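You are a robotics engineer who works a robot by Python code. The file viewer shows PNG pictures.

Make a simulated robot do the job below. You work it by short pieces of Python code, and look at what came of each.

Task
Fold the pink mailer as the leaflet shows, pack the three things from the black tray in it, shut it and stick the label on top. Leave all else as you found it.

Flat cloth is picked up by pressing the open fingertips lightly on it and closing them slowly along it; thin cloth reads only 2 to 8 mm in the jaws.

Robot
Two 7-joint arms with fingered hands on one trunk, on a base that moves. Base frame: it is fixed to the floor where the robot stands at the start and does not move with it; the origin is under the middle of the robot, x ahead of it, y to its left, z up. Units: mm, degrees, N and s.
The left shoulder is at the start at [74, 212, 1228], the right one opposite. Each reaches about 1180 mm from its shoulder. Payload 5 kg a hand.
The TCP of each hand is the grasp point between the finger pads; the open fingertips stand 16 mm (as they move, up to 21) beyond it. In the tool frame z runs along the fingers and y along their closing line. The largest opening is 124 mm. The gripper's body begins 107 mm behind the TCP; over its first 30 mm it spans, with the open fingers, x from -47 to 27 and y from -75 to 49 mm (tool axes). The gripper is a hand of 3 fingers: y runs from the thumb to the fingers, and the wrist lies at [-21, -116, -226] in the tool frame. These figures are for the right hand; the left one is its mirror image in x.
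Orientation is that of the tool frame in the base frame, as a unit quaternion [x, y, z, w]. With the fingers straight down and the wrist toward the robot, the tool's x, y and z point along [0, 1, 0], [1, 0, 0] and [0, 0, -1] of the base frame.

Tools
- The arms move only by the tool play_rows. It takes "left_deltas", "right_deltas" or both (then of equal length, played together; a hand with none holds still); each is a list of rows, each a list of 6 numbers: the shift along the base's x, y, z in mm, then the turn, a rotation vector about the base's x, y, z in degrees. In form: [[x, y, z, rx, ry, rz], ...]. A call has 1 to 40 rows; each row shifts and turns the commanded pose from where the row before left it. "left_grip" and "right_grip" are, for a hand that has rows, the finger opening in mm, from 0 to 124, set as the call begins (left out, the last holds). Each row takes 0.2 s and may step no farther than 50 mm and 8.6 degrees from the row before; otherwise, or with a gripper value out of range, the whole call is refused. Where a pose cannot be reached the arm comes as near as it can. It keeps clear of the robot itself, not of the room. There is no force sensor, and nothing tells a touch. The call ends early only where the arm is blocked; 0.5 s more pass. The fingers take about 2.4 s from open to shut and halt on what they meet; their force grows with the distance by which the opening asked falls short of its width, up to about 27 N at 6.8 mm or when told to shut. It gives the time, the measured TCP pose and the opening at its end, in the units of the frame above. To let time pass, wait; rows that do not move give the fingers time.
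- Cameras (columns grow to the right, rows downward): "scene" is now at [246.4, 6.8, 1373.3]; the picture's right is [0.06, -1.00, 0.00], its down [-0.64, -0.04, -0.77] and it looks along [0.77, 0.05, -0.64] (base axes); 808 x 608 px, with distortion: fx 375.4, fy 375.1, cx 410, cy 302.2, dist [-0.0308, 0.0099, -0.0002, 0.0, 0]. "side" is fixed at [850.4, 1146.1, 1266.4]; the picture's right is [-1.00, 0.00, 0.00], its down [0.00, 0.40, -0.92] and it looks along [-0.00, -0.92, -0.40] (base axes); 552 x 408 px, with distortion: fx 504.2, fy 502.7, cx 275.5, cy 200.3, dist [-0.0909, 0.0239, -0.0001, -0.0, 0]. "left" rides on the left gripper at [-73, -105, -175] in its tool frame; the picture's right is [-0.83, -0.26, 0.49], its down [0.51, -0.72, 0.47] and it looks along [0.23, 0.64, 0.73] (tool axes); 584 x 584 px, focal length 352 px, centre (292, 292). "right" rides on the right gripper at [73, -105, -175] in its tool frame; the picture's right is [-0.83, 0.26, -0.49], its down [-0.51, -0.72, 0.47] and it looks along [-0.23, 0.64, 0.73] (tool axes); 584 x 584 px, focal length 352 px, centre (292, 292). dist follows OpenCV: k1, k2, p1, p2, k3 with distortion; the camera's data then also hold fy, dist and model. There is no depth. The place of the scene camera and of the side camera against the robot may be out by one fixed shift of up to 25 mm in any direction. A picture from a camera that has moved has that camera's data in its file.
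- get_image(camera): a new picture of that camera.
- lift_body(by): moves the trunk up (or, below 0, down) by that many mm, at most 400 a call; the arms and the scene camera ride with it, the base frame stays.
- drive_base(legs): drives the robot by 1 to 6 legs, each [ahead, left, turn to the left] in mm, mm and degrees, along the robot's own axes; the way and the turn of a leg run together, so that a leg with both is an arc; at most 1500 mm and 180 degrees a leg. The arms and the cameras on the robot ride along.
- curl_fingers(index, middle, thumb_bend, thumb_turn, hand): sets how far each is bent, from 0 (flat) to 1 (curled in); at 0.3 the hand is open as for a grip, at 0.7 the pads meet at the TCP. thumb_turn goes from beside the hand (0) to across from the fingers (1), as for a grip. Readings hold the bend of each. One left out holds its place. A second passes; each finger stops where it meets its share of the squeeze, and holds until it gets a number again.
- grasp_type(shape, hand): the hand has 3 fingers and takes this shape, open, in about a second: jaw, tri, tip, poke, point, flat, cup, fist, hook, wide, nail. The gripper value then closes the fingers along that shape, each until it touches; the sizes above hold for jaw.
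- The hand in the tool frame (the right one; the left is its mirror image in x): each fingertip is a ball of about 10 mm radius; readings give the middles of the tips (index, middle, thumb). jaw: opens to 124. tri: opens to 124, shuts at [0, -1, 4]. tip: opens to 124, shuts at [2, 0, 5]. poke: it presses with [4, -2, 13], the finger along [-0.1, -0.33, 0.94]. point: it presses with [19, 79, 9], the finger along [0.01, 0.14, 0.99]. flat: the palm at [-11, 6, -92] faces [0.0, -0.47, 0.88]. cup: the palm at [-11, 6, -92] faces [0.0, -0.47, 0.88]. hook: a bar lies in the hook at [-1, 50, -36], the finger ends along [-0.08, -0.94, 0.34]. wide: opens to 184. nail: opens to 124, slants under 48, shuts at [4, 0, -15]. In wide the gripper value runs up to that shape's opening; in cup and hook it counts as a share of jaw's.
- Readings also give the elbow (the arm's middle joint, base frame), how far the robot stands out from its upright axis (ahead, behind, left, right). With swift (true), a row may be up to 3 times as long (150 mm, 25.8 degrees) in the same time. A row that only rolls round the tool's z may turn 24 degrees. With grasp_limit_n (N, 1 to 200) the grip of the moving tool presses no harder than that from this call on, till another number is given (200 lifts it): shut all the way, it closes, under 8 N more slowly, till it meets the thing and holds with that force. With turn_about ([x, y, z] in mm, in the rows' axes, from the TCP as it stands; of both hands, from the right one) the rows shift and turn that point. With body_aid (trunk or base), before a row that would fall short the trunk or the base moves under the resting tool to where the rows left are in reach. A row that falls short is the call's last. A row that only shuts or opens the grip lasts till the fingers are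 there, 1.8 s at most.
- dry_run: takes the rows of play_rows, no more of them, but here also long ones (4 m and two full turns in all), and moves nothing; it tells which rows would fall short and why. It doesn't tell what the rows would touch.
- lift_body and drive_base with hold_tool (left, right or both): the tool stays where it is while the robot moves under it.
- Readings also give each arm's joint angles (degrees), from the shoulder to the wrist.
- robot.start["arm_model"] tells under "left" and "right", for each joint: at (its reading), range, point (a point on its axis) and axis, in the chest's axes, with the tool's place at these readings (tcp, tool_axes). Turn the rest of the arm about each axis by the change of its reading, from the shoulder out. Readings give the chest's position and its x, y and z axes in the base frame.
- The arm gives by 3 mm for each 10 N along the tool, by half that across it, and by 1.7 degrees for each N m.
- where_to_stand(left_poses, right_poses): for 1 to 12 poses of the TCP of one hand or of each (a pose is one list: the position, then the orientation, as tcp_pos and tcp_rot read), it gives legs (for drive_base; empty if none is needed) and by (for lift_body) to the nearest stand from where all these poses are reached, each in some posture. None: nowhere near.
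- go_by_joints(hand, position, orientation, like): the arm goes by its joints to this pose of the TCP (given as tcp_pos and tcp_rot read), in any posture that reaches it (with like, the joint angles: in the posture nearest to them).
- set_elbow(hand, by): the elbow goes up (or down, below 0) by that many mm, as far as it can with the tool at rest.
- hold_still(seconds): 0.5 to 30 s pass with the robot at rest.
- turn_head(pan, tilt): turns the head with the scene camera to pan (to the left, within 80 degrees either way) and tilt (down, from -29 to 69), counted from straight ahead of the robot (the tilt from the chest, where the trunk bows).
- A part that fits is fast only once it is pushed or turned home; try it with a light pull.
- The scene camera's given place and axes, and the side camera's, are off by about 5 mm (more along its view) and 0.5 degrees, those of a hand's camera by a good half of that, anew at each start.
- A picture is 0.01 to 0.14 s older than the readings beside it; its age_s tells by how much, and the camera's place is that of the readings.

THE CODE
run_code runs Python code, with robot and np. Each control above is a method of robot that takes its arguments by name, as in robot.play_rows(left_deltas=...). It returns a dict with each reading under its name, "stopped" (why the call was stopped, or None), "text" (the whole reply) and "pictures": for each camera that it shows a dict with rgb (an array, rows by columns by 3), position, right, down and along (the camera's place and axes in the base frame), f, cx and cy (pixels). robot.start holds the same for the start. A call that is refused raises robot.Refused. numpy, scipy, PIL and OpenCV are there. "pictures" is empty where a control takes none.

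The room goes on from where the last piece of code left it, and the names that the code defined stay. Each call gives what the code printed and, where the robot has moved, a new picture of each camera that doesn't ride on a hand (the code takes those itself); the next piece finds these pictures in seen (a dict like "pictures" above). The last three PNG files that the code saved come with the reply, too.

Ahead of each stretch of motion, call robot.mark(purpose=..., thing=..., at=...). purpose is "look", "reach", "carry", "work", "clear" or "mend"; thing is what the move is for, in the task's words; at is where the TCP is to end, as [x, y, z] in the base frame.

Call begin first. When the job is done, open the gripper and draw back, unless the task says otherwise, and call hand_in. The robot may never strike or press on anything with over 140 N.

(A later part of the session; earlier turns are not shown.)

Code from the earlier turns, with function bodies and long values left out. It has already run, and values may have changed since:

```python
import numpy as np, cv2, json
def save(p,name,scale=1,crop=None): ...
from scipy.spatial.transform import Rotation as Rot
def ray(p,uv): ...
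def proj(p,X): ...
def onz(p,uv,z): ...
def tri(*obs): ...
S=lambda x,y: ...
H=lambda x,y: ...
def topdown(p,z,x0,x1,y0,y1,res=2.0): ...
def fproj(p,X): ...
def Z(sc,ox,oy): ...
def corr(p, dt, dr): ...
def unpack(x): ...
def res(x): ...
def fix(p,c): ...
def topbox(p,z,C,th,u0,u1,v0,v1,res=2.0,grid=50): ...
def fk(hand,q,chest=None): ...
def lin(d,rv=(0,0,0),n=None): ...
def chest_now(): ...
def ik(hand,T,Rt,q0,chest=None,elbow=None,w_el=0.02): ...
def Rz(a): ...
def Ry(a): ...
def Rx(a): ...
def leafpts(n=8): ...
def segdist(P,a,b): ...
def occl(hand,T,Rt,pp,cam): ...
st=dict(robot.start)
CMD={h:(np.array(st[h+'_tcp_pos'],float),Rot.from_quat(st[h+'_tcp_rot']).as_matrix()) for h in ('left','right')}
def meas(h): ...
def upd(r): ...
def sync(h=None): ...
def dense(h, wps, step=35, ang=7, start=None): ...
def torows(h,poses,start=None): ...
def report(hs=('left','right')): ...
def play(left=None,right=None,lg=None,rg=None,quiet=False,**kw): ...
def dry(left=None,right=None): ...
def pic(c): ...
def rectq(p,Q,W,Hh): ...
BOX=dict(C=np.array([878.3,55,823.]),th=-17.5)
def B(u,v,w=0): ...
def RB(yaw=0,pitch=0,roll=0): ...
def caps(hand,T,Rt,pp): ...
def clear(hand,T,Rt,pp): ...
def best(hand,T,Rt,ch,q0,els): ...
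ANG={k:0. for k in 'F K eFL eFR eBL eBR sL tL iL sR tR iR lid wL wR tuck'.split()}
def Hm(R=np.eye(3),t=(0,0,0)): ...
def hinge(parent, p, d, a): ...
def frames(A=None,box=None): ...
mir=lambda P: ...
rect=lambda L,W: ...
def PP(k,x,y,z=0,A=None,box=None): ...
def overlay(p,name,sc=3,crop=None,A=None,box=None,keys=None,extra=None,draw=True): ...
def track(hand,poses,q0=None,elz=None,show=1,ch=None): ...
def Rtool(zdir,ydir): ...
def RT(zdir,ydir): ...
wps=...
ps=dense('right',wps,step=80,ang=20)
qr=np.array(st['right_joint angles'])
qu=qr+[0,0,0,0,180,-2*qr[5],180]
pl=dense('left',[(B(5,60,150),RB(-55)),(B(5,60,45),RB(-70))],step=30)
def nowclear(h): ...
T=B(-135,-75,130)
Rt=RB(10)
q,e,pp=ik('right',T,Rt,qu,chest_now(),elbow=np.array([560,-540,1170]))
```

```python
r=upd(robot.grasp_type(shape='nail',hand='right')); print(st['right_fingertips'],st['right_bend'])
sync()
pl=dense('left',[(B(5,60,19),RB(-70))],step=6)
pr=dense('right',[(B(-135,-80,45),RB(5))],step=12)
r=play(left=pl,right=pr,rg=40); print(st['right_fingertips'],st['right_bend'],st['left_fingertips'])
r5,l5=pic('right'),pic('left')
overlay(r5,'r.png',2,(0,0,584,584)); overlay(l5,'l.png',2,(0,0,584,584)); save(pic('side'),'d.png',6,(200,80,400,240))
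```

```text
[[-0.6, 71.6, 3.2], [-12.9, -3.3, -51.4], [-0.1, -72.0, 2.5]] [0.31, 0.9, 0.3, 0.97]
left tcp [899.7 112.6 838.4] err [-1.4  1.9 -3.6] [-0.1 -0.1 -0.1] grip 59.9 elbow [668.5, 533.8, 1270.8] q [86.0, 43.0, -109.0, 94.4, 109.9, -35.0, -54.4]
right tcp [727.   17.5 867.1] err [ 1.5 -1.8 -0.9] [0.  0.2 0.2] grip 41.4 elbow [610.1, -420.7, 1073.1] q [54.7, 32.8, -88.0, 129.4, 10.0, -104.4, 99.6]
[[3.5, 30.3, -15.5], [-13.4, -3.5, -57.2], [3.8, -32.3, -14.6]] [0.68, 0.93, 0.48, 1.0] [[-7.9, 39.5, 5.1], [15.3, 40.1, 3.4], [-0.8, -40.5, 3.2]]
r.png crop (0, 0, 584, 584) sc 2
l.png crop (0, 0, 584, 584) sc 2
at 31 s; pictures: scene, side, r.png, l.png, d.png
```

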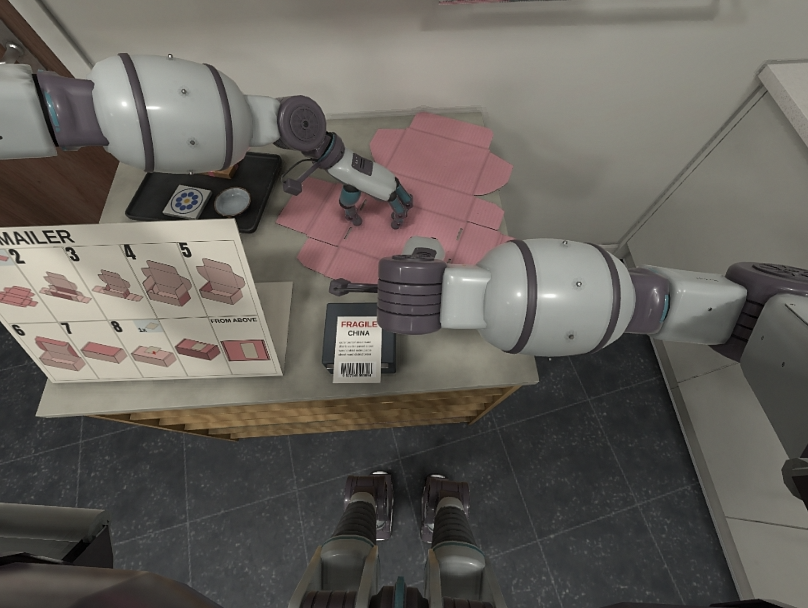

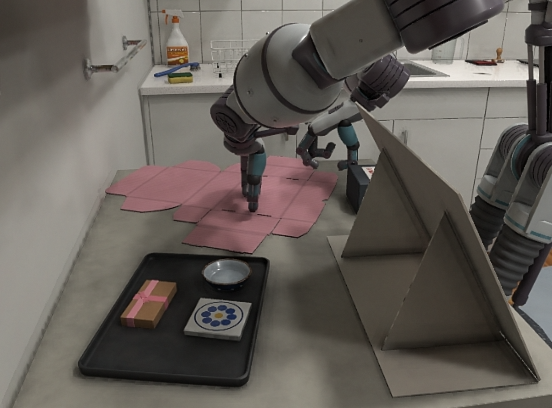

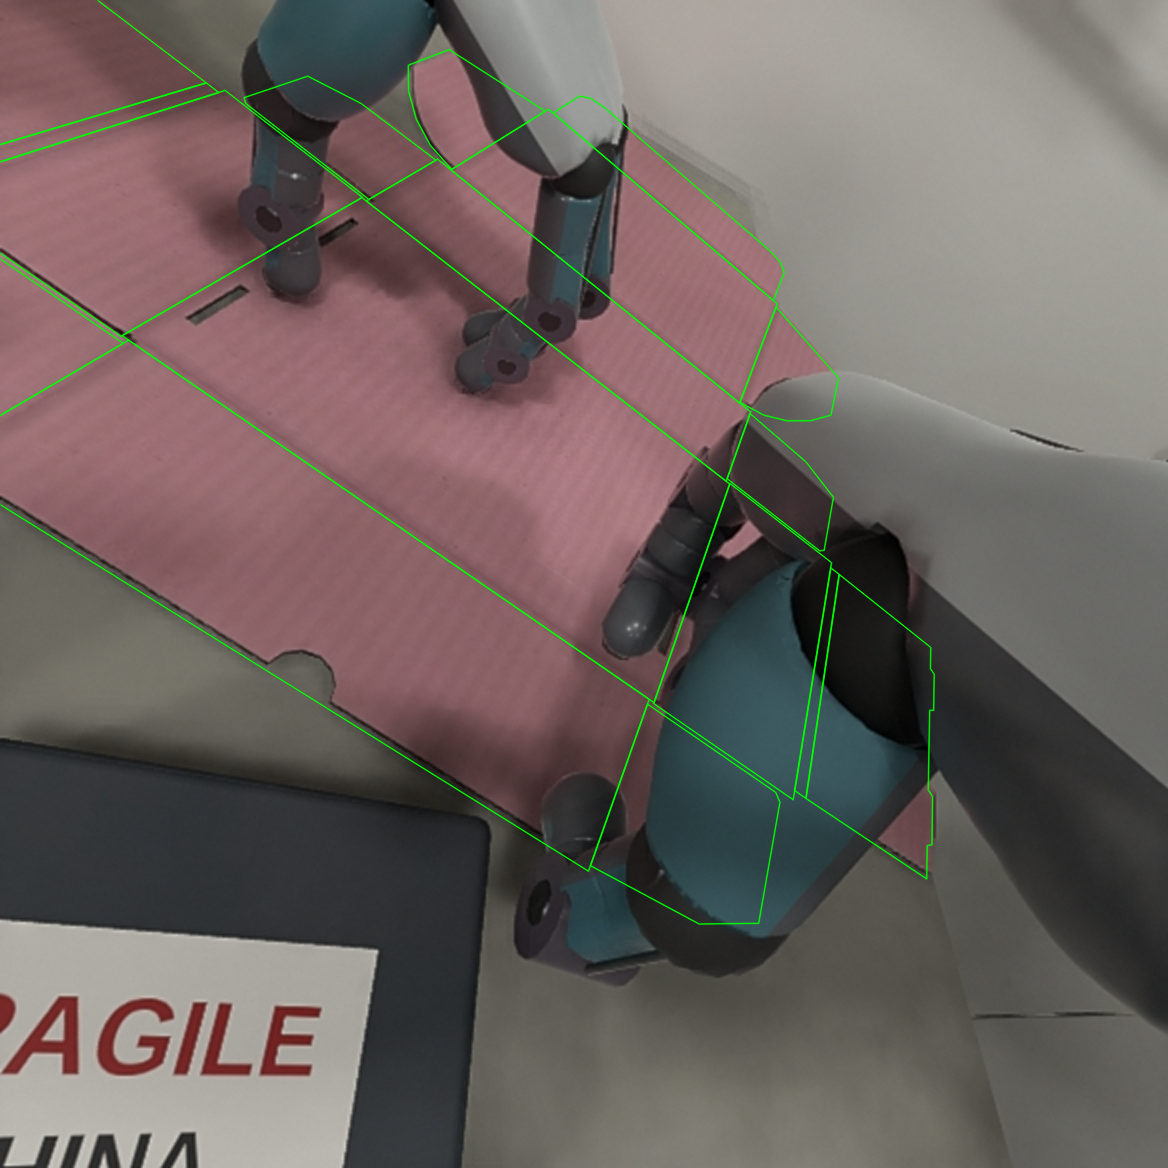

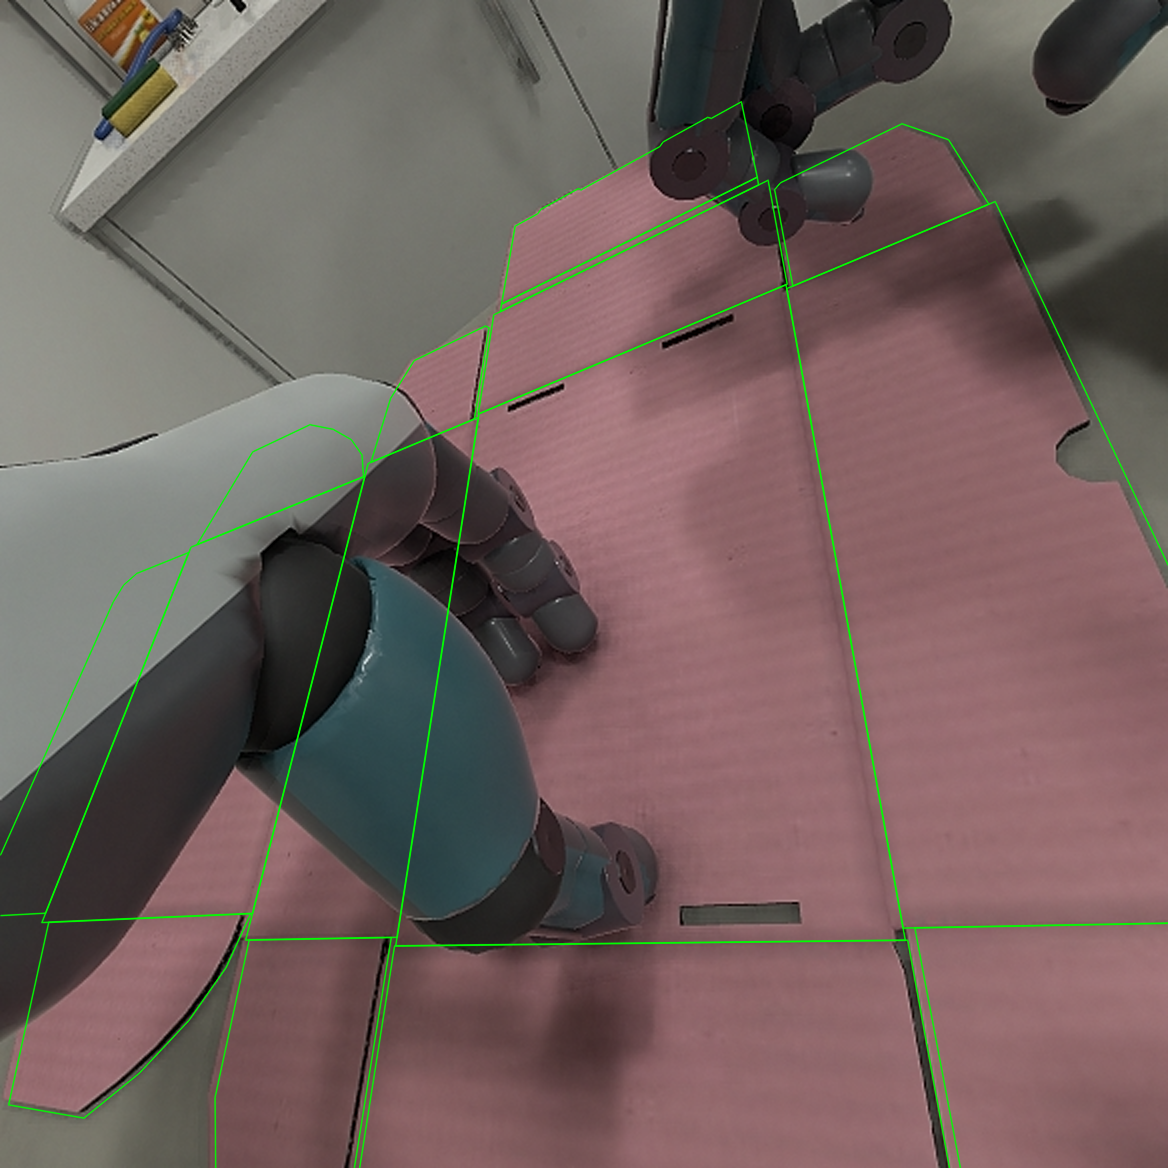

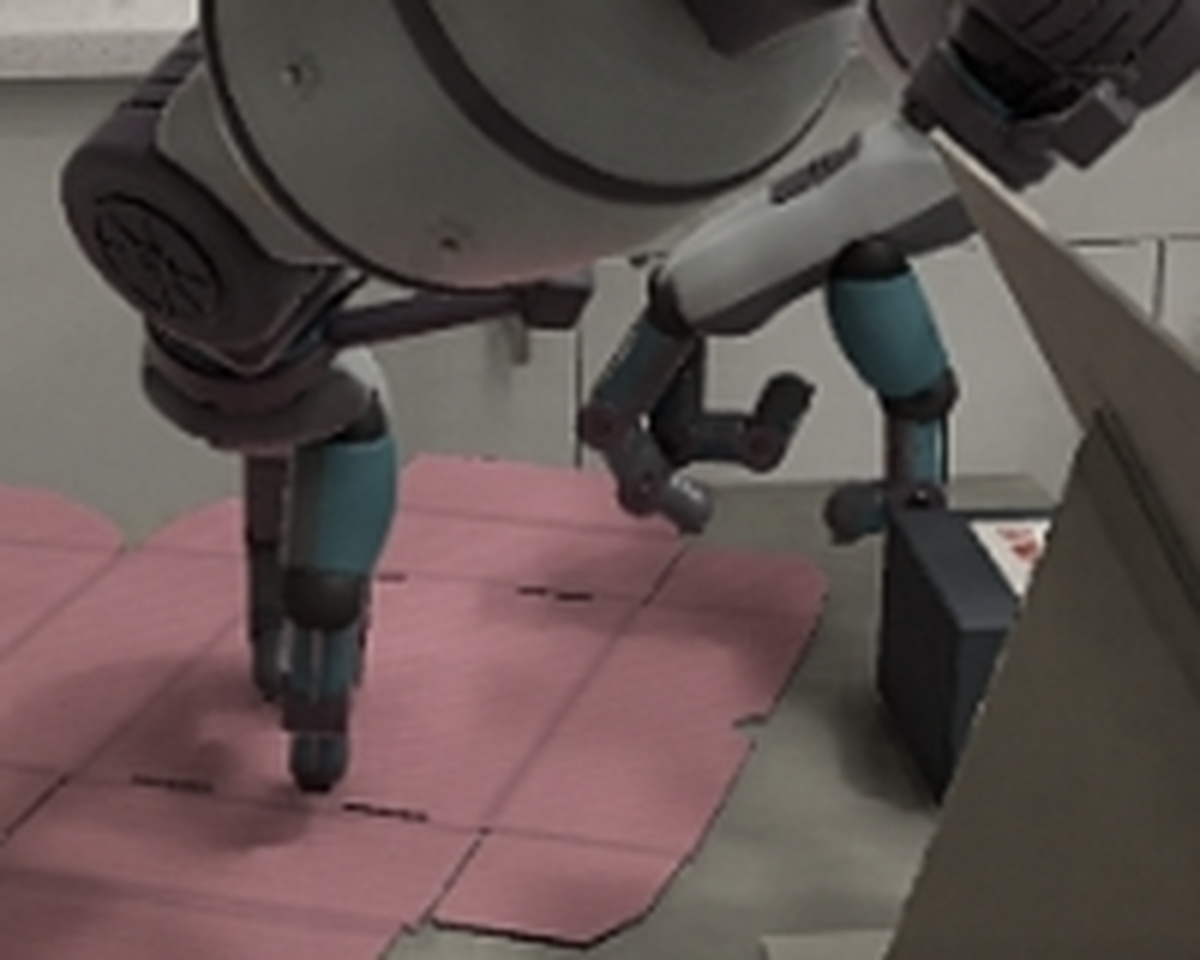

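```python
CMD['left']=(CMD['left'][0]-np.array([1,-2.2,2.8]),CMD['left'][1]); CMD['right']=(CMD['right'][0]+np.array([.3,.3,.5]),CMD['right'][1])
def tips(h):
    p,Rr=meas(h); return np.array(st[h+'_fingertips'])@Rr.T+p
def toB(X): return (np.array(X)-BOX['C'])@Rz(BOX['th'])
def avg(c,n=4):
    ims=[pic(c) for i in range(n)]; p=dict(ims[0]); p['rgb']=np.mean([i['rgb'] for i in ims],0).astype(np.uint8); return p
def bright(p,g=0.6):
    q=dict(p); q['rgb']=(255*(p['rgb']/255.)**g).astype(np.uint8); return q
l5=avg('left'); print(toB(tips('right')),toB(tips('left')))
overlay(bright(l5),'l.png',6,(330,0,584,140),draw=False,extra=tips('right'))
overlay(bright(avg('side')),'d.png',16,(290,135,370,185),draw=False,extra=tips('right'))
```

```text
[[-103.1  -75.    59.5]
 [-135.1  -94.9  101.3]
 [-165.5  -80.4   58.8]] [[  9.1  21.5  10.4]
 [ 31.1  28.9  12.1]
 [-11.4  99.2  12.1]]
l.png crop (330, 0, 584, 140) sc 6
d.png crop (290, 135, 370, 185) sc 16
at 31 s; pictures: l.png, d.png
```

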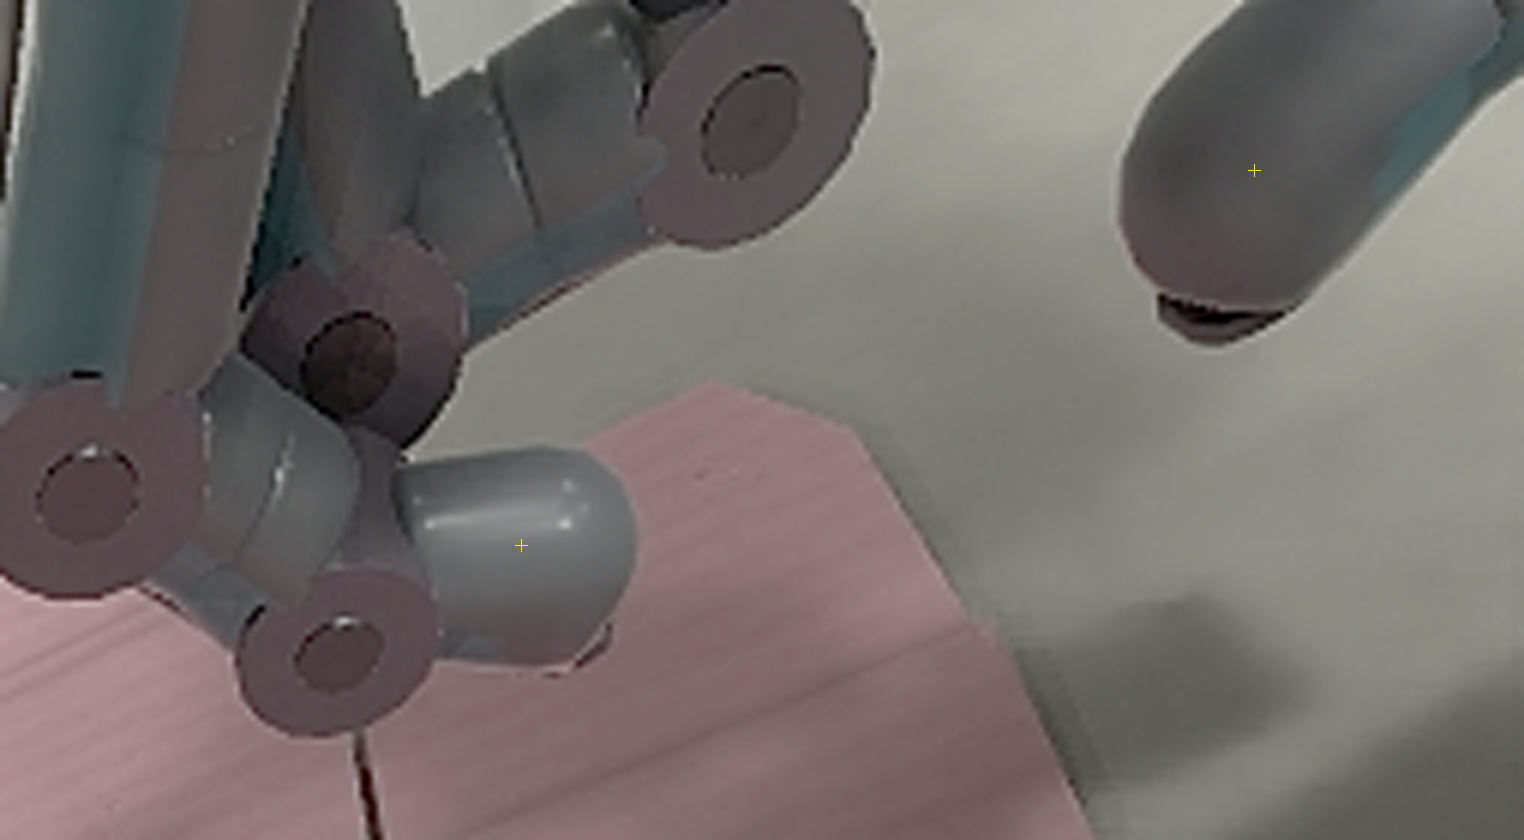

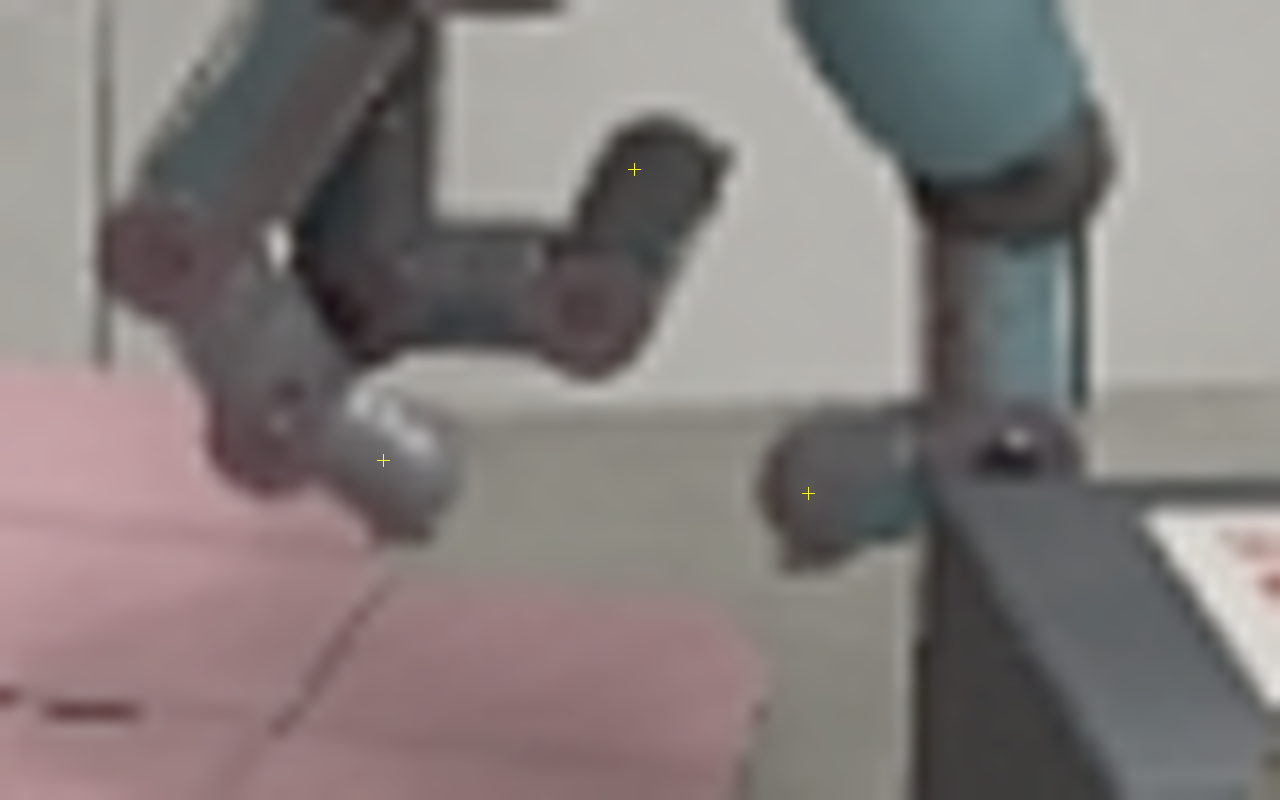

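```python
def at(tip,X,Rt): return (np.array(X,float)-Rt@np.array(tip,float),Rt)
thR=np.array(st['right_fingertips'][2]); R1=RB(0,5)
pl=dense('left',[(B(5,60,13.5),RB(-70))],step=1.5)
pr=dense('right',[at(thR,B(-166,-85,13),R1)],step=10)
r=play(left=pl,right=pr); print(toB(tips('right')),toB(tips('left')),st['left_fingertips'])
overlay(bright(pic('left')),'l.png',5,(330,0,584,200),extra=tips('right'),keys=['F'])
overlay(bright(pic('right')),'r.png',5,(130,280,400,540),extra=tips('right'),keys=['F'])
```

```text
left tcp [901.2 109.2 839.1] err [ 0.1 -1.5  2.6] [-0.3 -0.  -0.2] grip 59.2 elbow [673.0, 535.3, 1269.0] q [85.8, 42.8, -108.6, 94.1, 110.2, -35.1, -54.7]
right tcp [724.4   8.8 823.4] err [-0.8 -1.4 -0.9] [-0.1  0.3 -0.1] grip 40.4 elbow [593.5, -413.3, 1051.9] q [51.4, 31.8, -91.7, 125.5, 1.0, -105.6, 104.9]
[[-104.   -86.8   18.3]
 [-141.1 -103.6   57.2]
 [-165.   -87.2   14.2]] [[10.3 19.1 11.7]
 [33.5 26.  12.9]
 [-8.3 96.3 13.1]] [[-8.9, 38.7, 4.6], [15.3, 40.1, 3.4], [-0.3, -40.2, 2.8]]
l.png crop (330, 0, 584, 200) sc 5
r.png crop (130, 280, 400, 540) sc 5
at 33 s; pictures: scene, side, l.png, r.png
```

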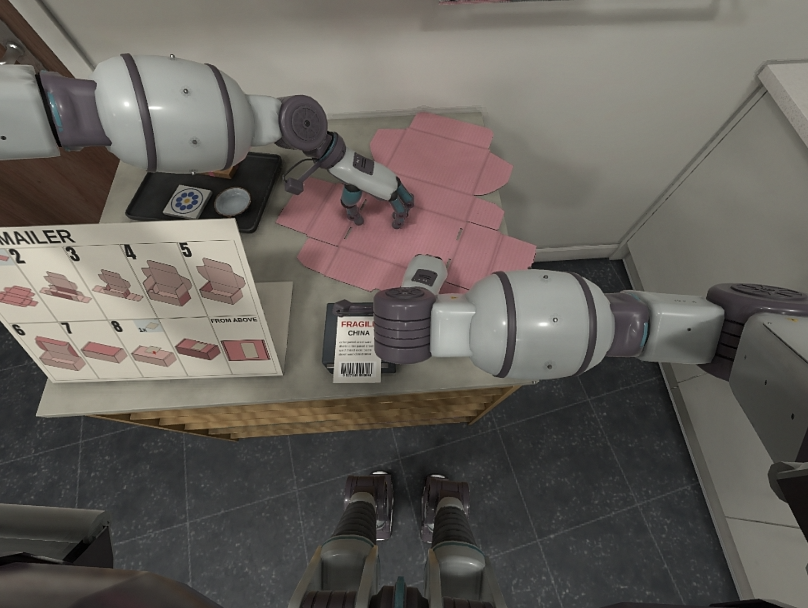

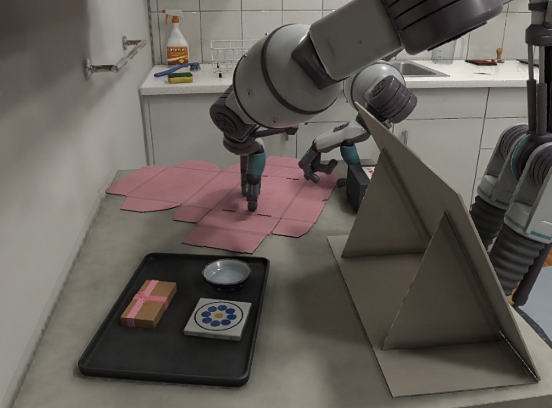

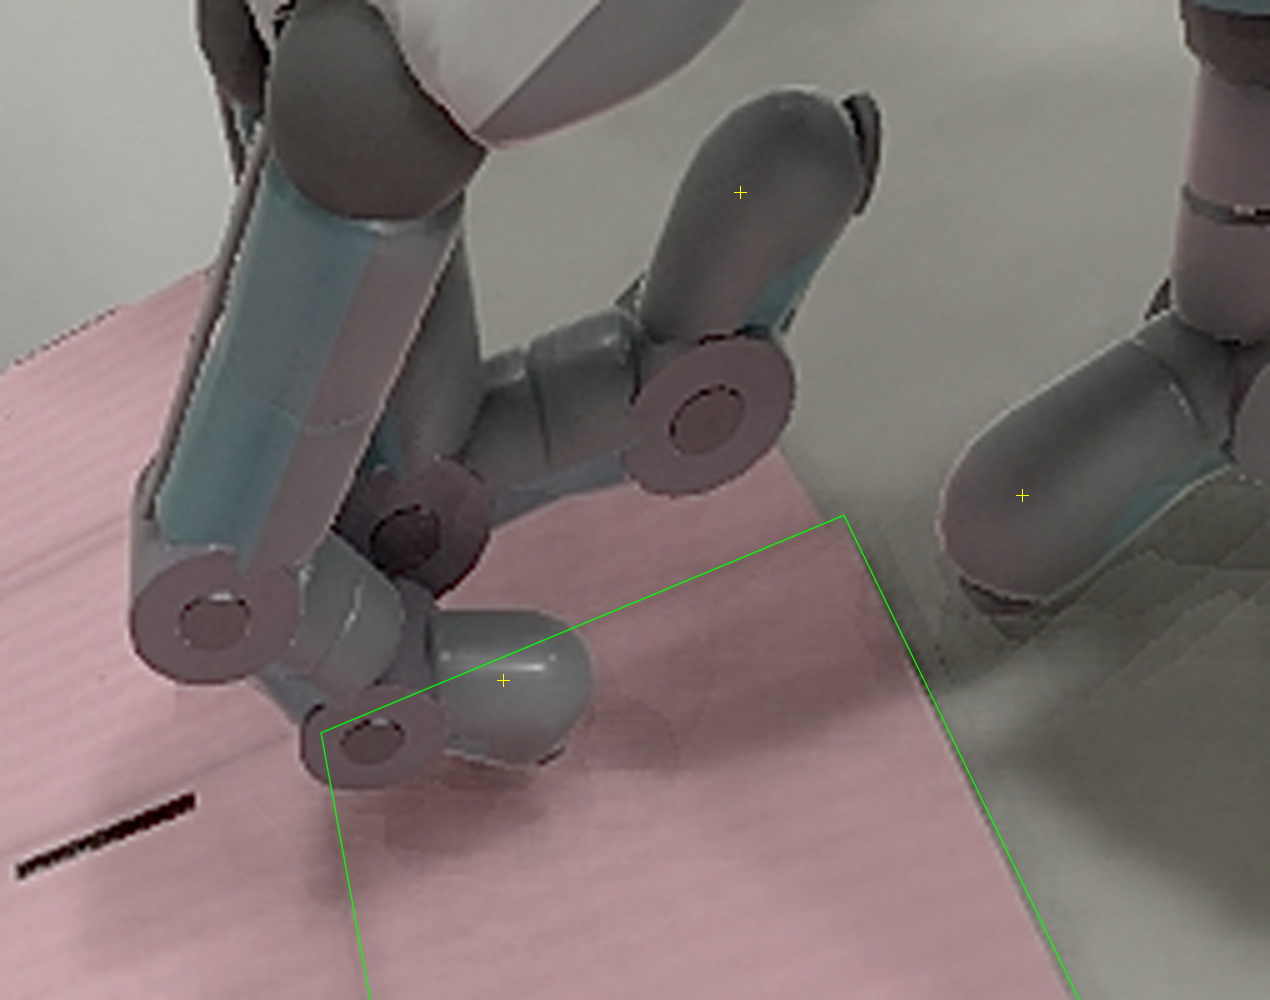

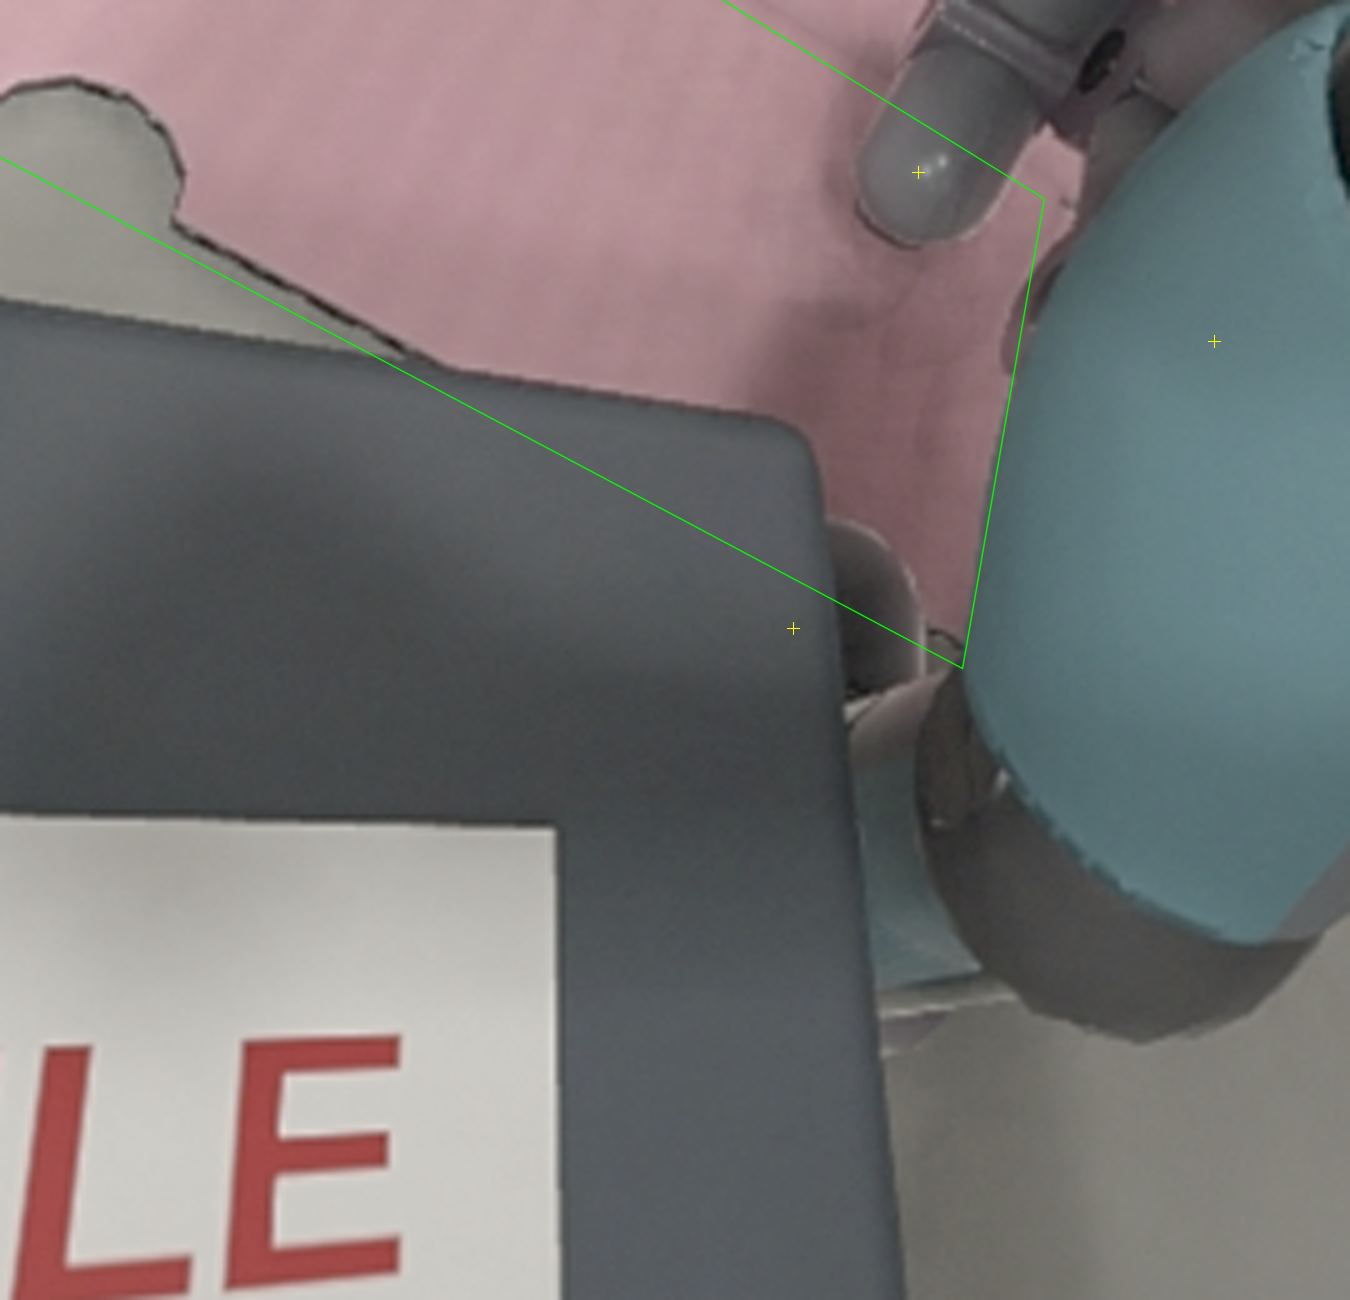

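```python
robot.mark(purpose='work',thing='front wall of the pink mailer',at=[float(x) for x in B(-50,-85,60)])
pr=dense('right',[at(thR,B(-166,-85,8),R1)],step=2.5)
r=play(right=pr); print(toB(tips('right')),st['right_fingertips'])
pr=dense('right',[at(thR,B(-154,-85,8.5),R1)],step=2.5)
r=play(right=pr); print(toB(tips('right')),st['right_fingertips'])
overlay(bright(avg('left')),'l.png',8,(440,40,584,190),extra=tips('right'),keys=['F'])
```

```text
right tcp [726.    9.4 818.8] err [ 0.8 -0.8 -0.5] [-0.1  0.3 -0.1] grip 40.4 elbow [594.2, -413.3, 1052.6] q [51.1, 31.7, -91.8, 124.9, 0.8, -105.1, 104.9]
[[-102.6  -85.8   13.7]
 [-139.7 -102.5   52.6]
 [-163.7  -86.2    9.6]] [[3.5, 30.3, -15.5], [-13.4, -3.5, -57.2], [3.0, -30.9, -16.4]]
right tcp [737.    6.8 820.3] err [0.4 0.2 0.5] [-0.1  0.2 -0.1] grip 40.4 elbow [598.5, -414.2, 1056.1] q [52.1, 32.1, -91.4, 124.2, 1.8, -104.0, 104.6]
[[ -91.4  -85.    15.3]
 [-128.6 -101.7   54. ]
 [-152.4  -85.4   11. ]] [[3.5, 30.3, -15.5], [-13.4, -3.5, -57.2], [3.0, -30.9, -16.4]]
l.png crop (440, 40, 584, 190) sc 8
at 35 s; pictures: scene, side, l.png
```

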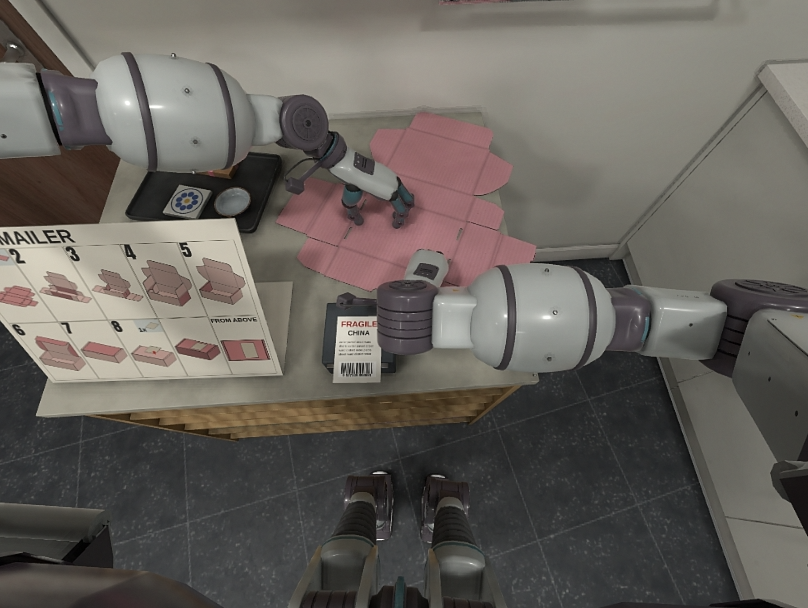

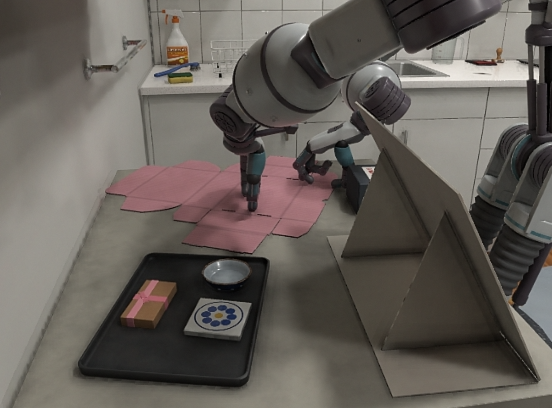

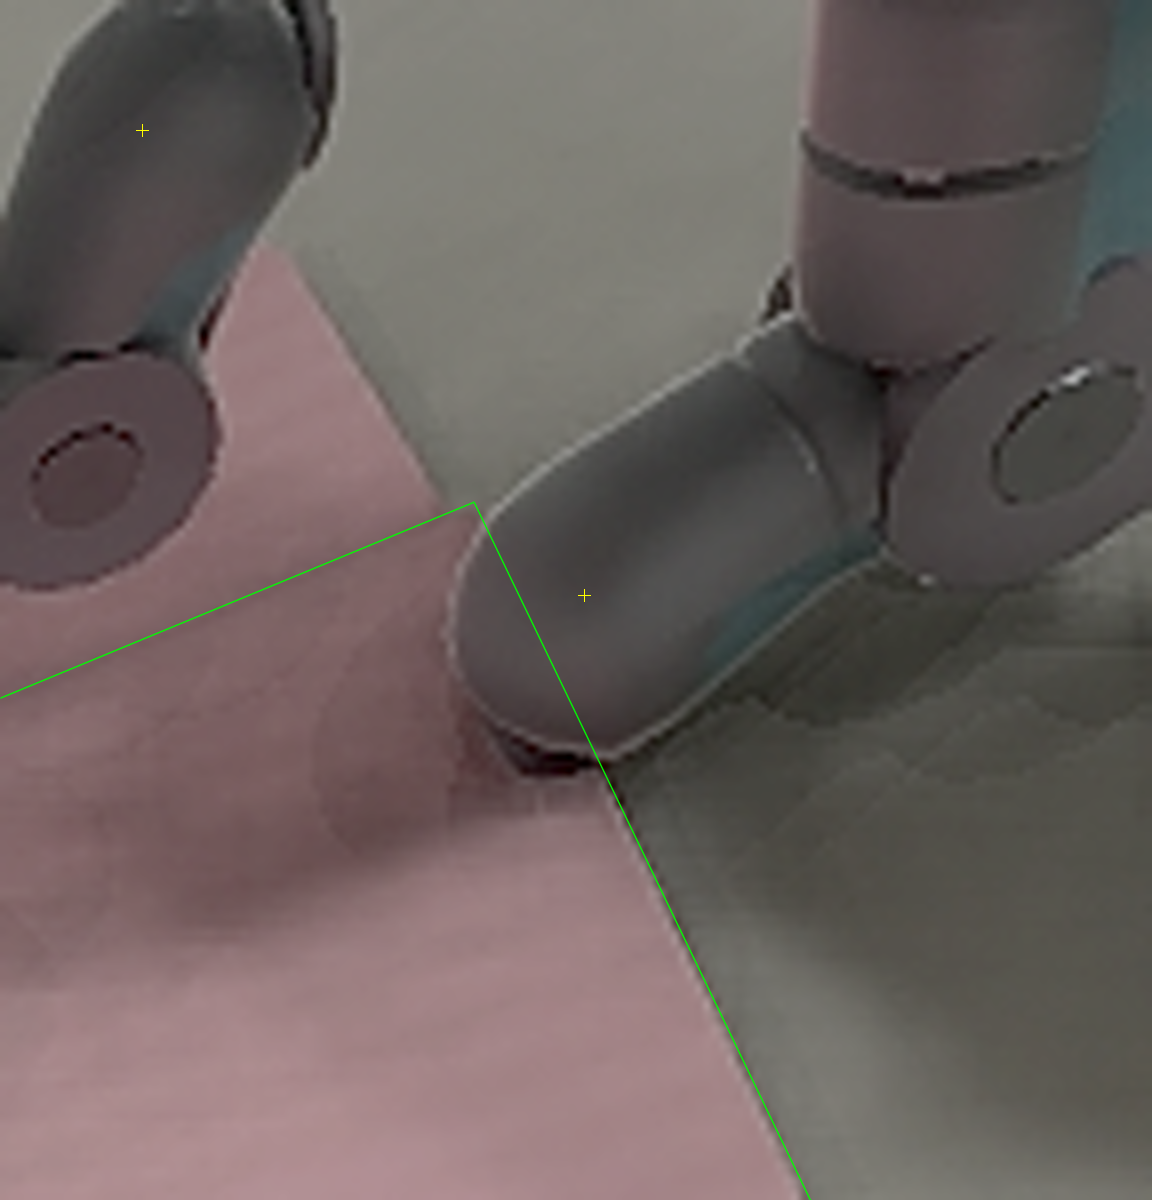

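```python
def arcF(a,r=73,off=(-4,10.5),v=-85): return B(-77-r*np.cos(np.radians(a))+off[0],v,-1+r*np.sin(np.radians(a))+off[1])
pr=dense('right',[at(thR,arcF(a),R1) for a in (3,6,9)],step=4)
r=play(right=pr); print(toB(tips('right')),st['right_fingertips'])
overlay(bright(avg('left')),'l.png',6,(400,0,584,190),extra=tips('right'),keys=['F'])
```

```text
right tcp [736.9   5.6 833.4] err [-0.6 -0.7  1.2] [-0.1  0.3 -0.1] grip 40.4 elbow [602.8, -418.6, 1057.9] q [52.4, 32.2, -90.6, 125.5, 2.4, -105.2, 104.0]
[[ -91.1  -86.1   28.3]
 [-128.2 -102.8   67.2]
 [-152.1  -86.5   24.2]] [[3.5, 30.3, -15.5], [-13.4, -3.5, -57.2], [3.0, -30.9, -16.4]]
l.png crop (400, 0, 584, 190) sc 6
at 37 s; pictures: scene, side, l.png
```

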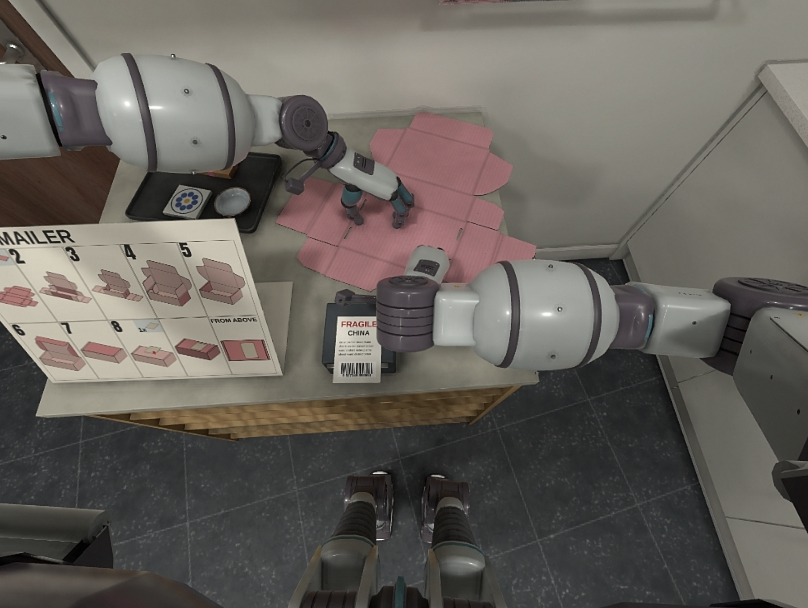

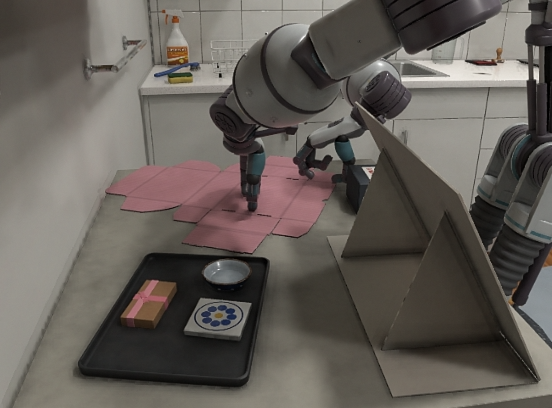

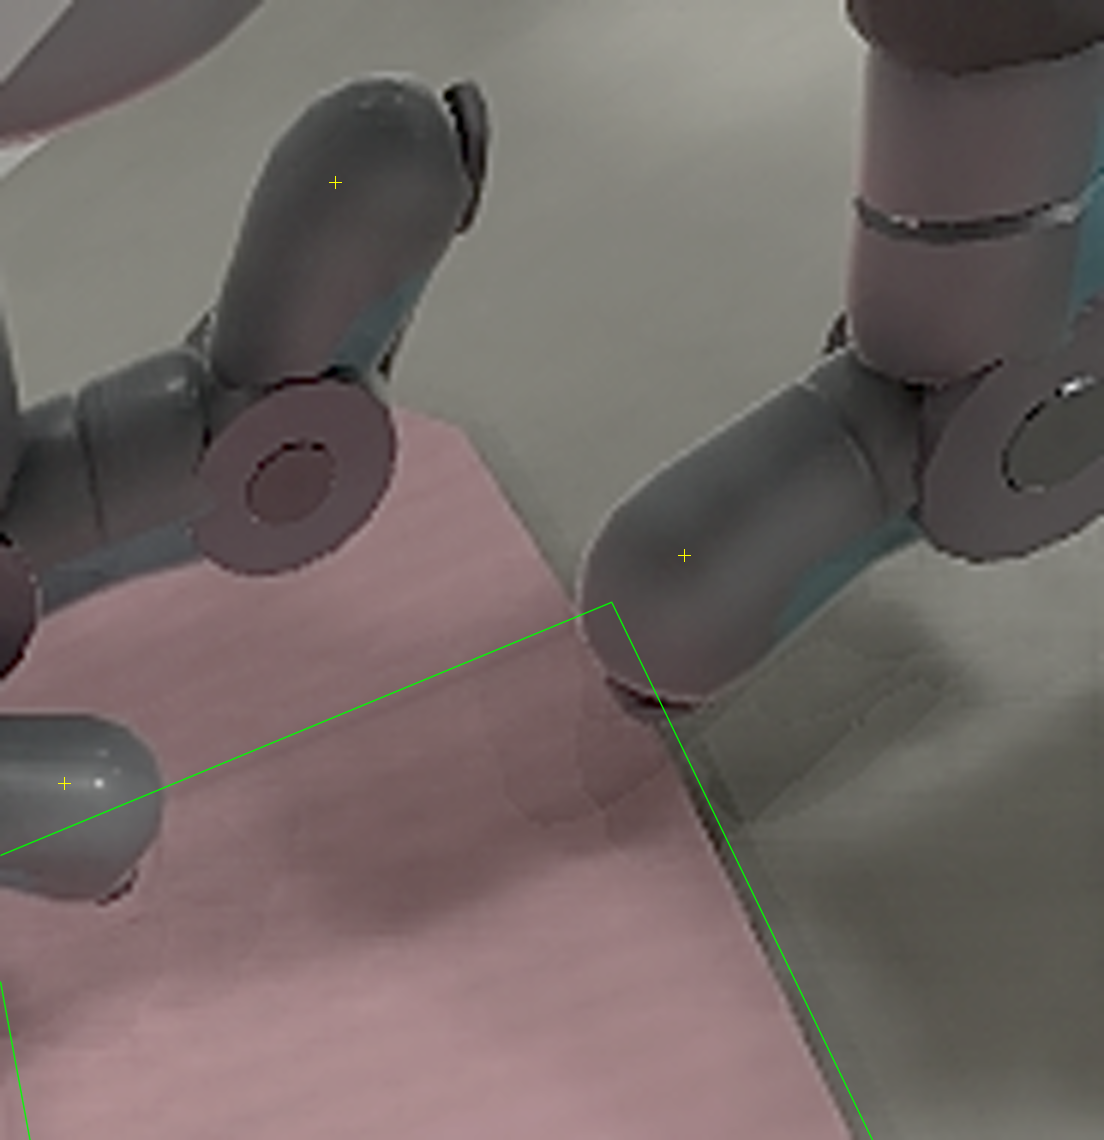

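```python
A=dict(ANG,F=9)
overlay(avg('side'),'d.png',8,(250,140,380,250),A=A,keys=['F','eFL','floor'])
overlay(avg('left'),'l.png',2,(0,0,584,584),A=A,keys=['F','eFL','eFR','floor'])
```

```text
d.png crop (250, 140, 380, 250) sc 8
l.png crop (0, 0, 584, 584) sc 2
at 37 s; pictures: d.png, l.png
```

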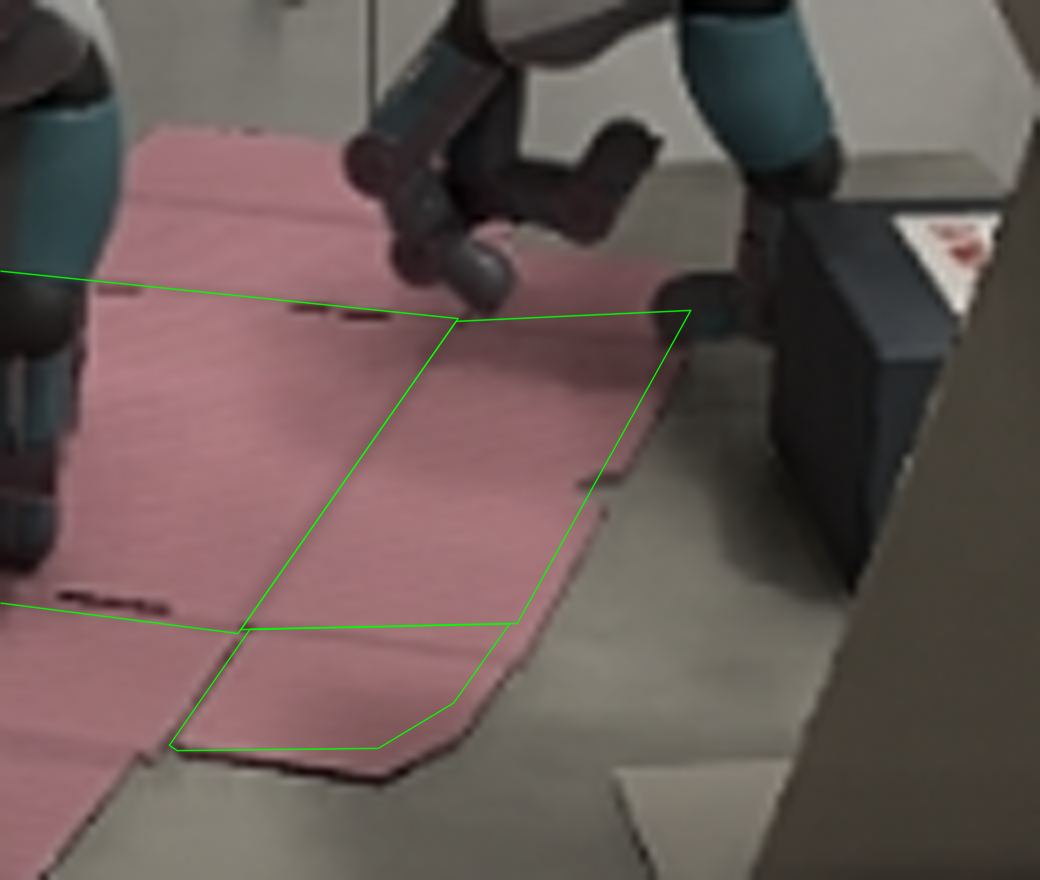

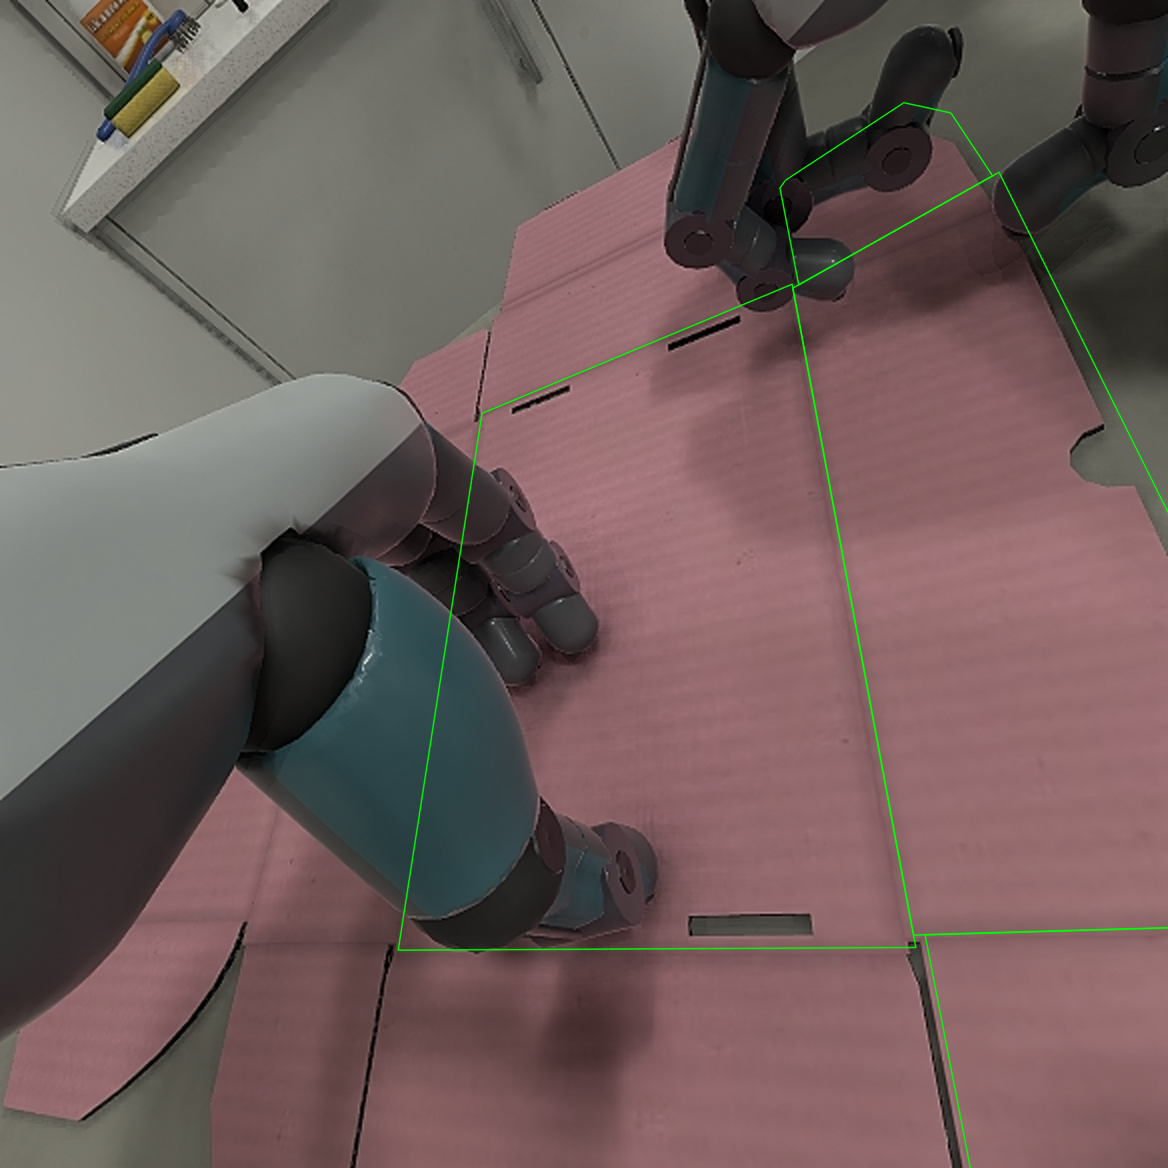

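```python
def onv(p,uv,v):
    o,d=ray(p,uv); o=toB(o); d=d@Rz(BOX['th']); return o+d*(v-o[1])/d[1]
def onu(p,uv,u):
    o,d=ray(p,uv); o=toB(o); d=d@Rz(BOX['th']); return o+d*(u-o[0])/d[0]
l6=avg('left',6); r6=avg('right',6); d6=avg('side',8)
f1=overlay(bright(l6),'l.png',9,(470,20,584,150),draw=False,extra=tips('right'))
f2=overlay(bright(d6),'d.png',24,(305,145,360,195),draw=False,extra=tips('right'))
print(toB(l6['position']),toB(tips('right')))
```

```text
l.png crop (470, 20, 584, 150) sc 9
d.png crop (305, 145, 360, 195) sc 24
[-99.9 134.5 190.6] [[ -91.1  -86.1   28.3]
 [-128.2 -102.8   67.2]
 [-152.1  -86.5   24.2]]
at 37 s; pictures: l.png, d.png
```

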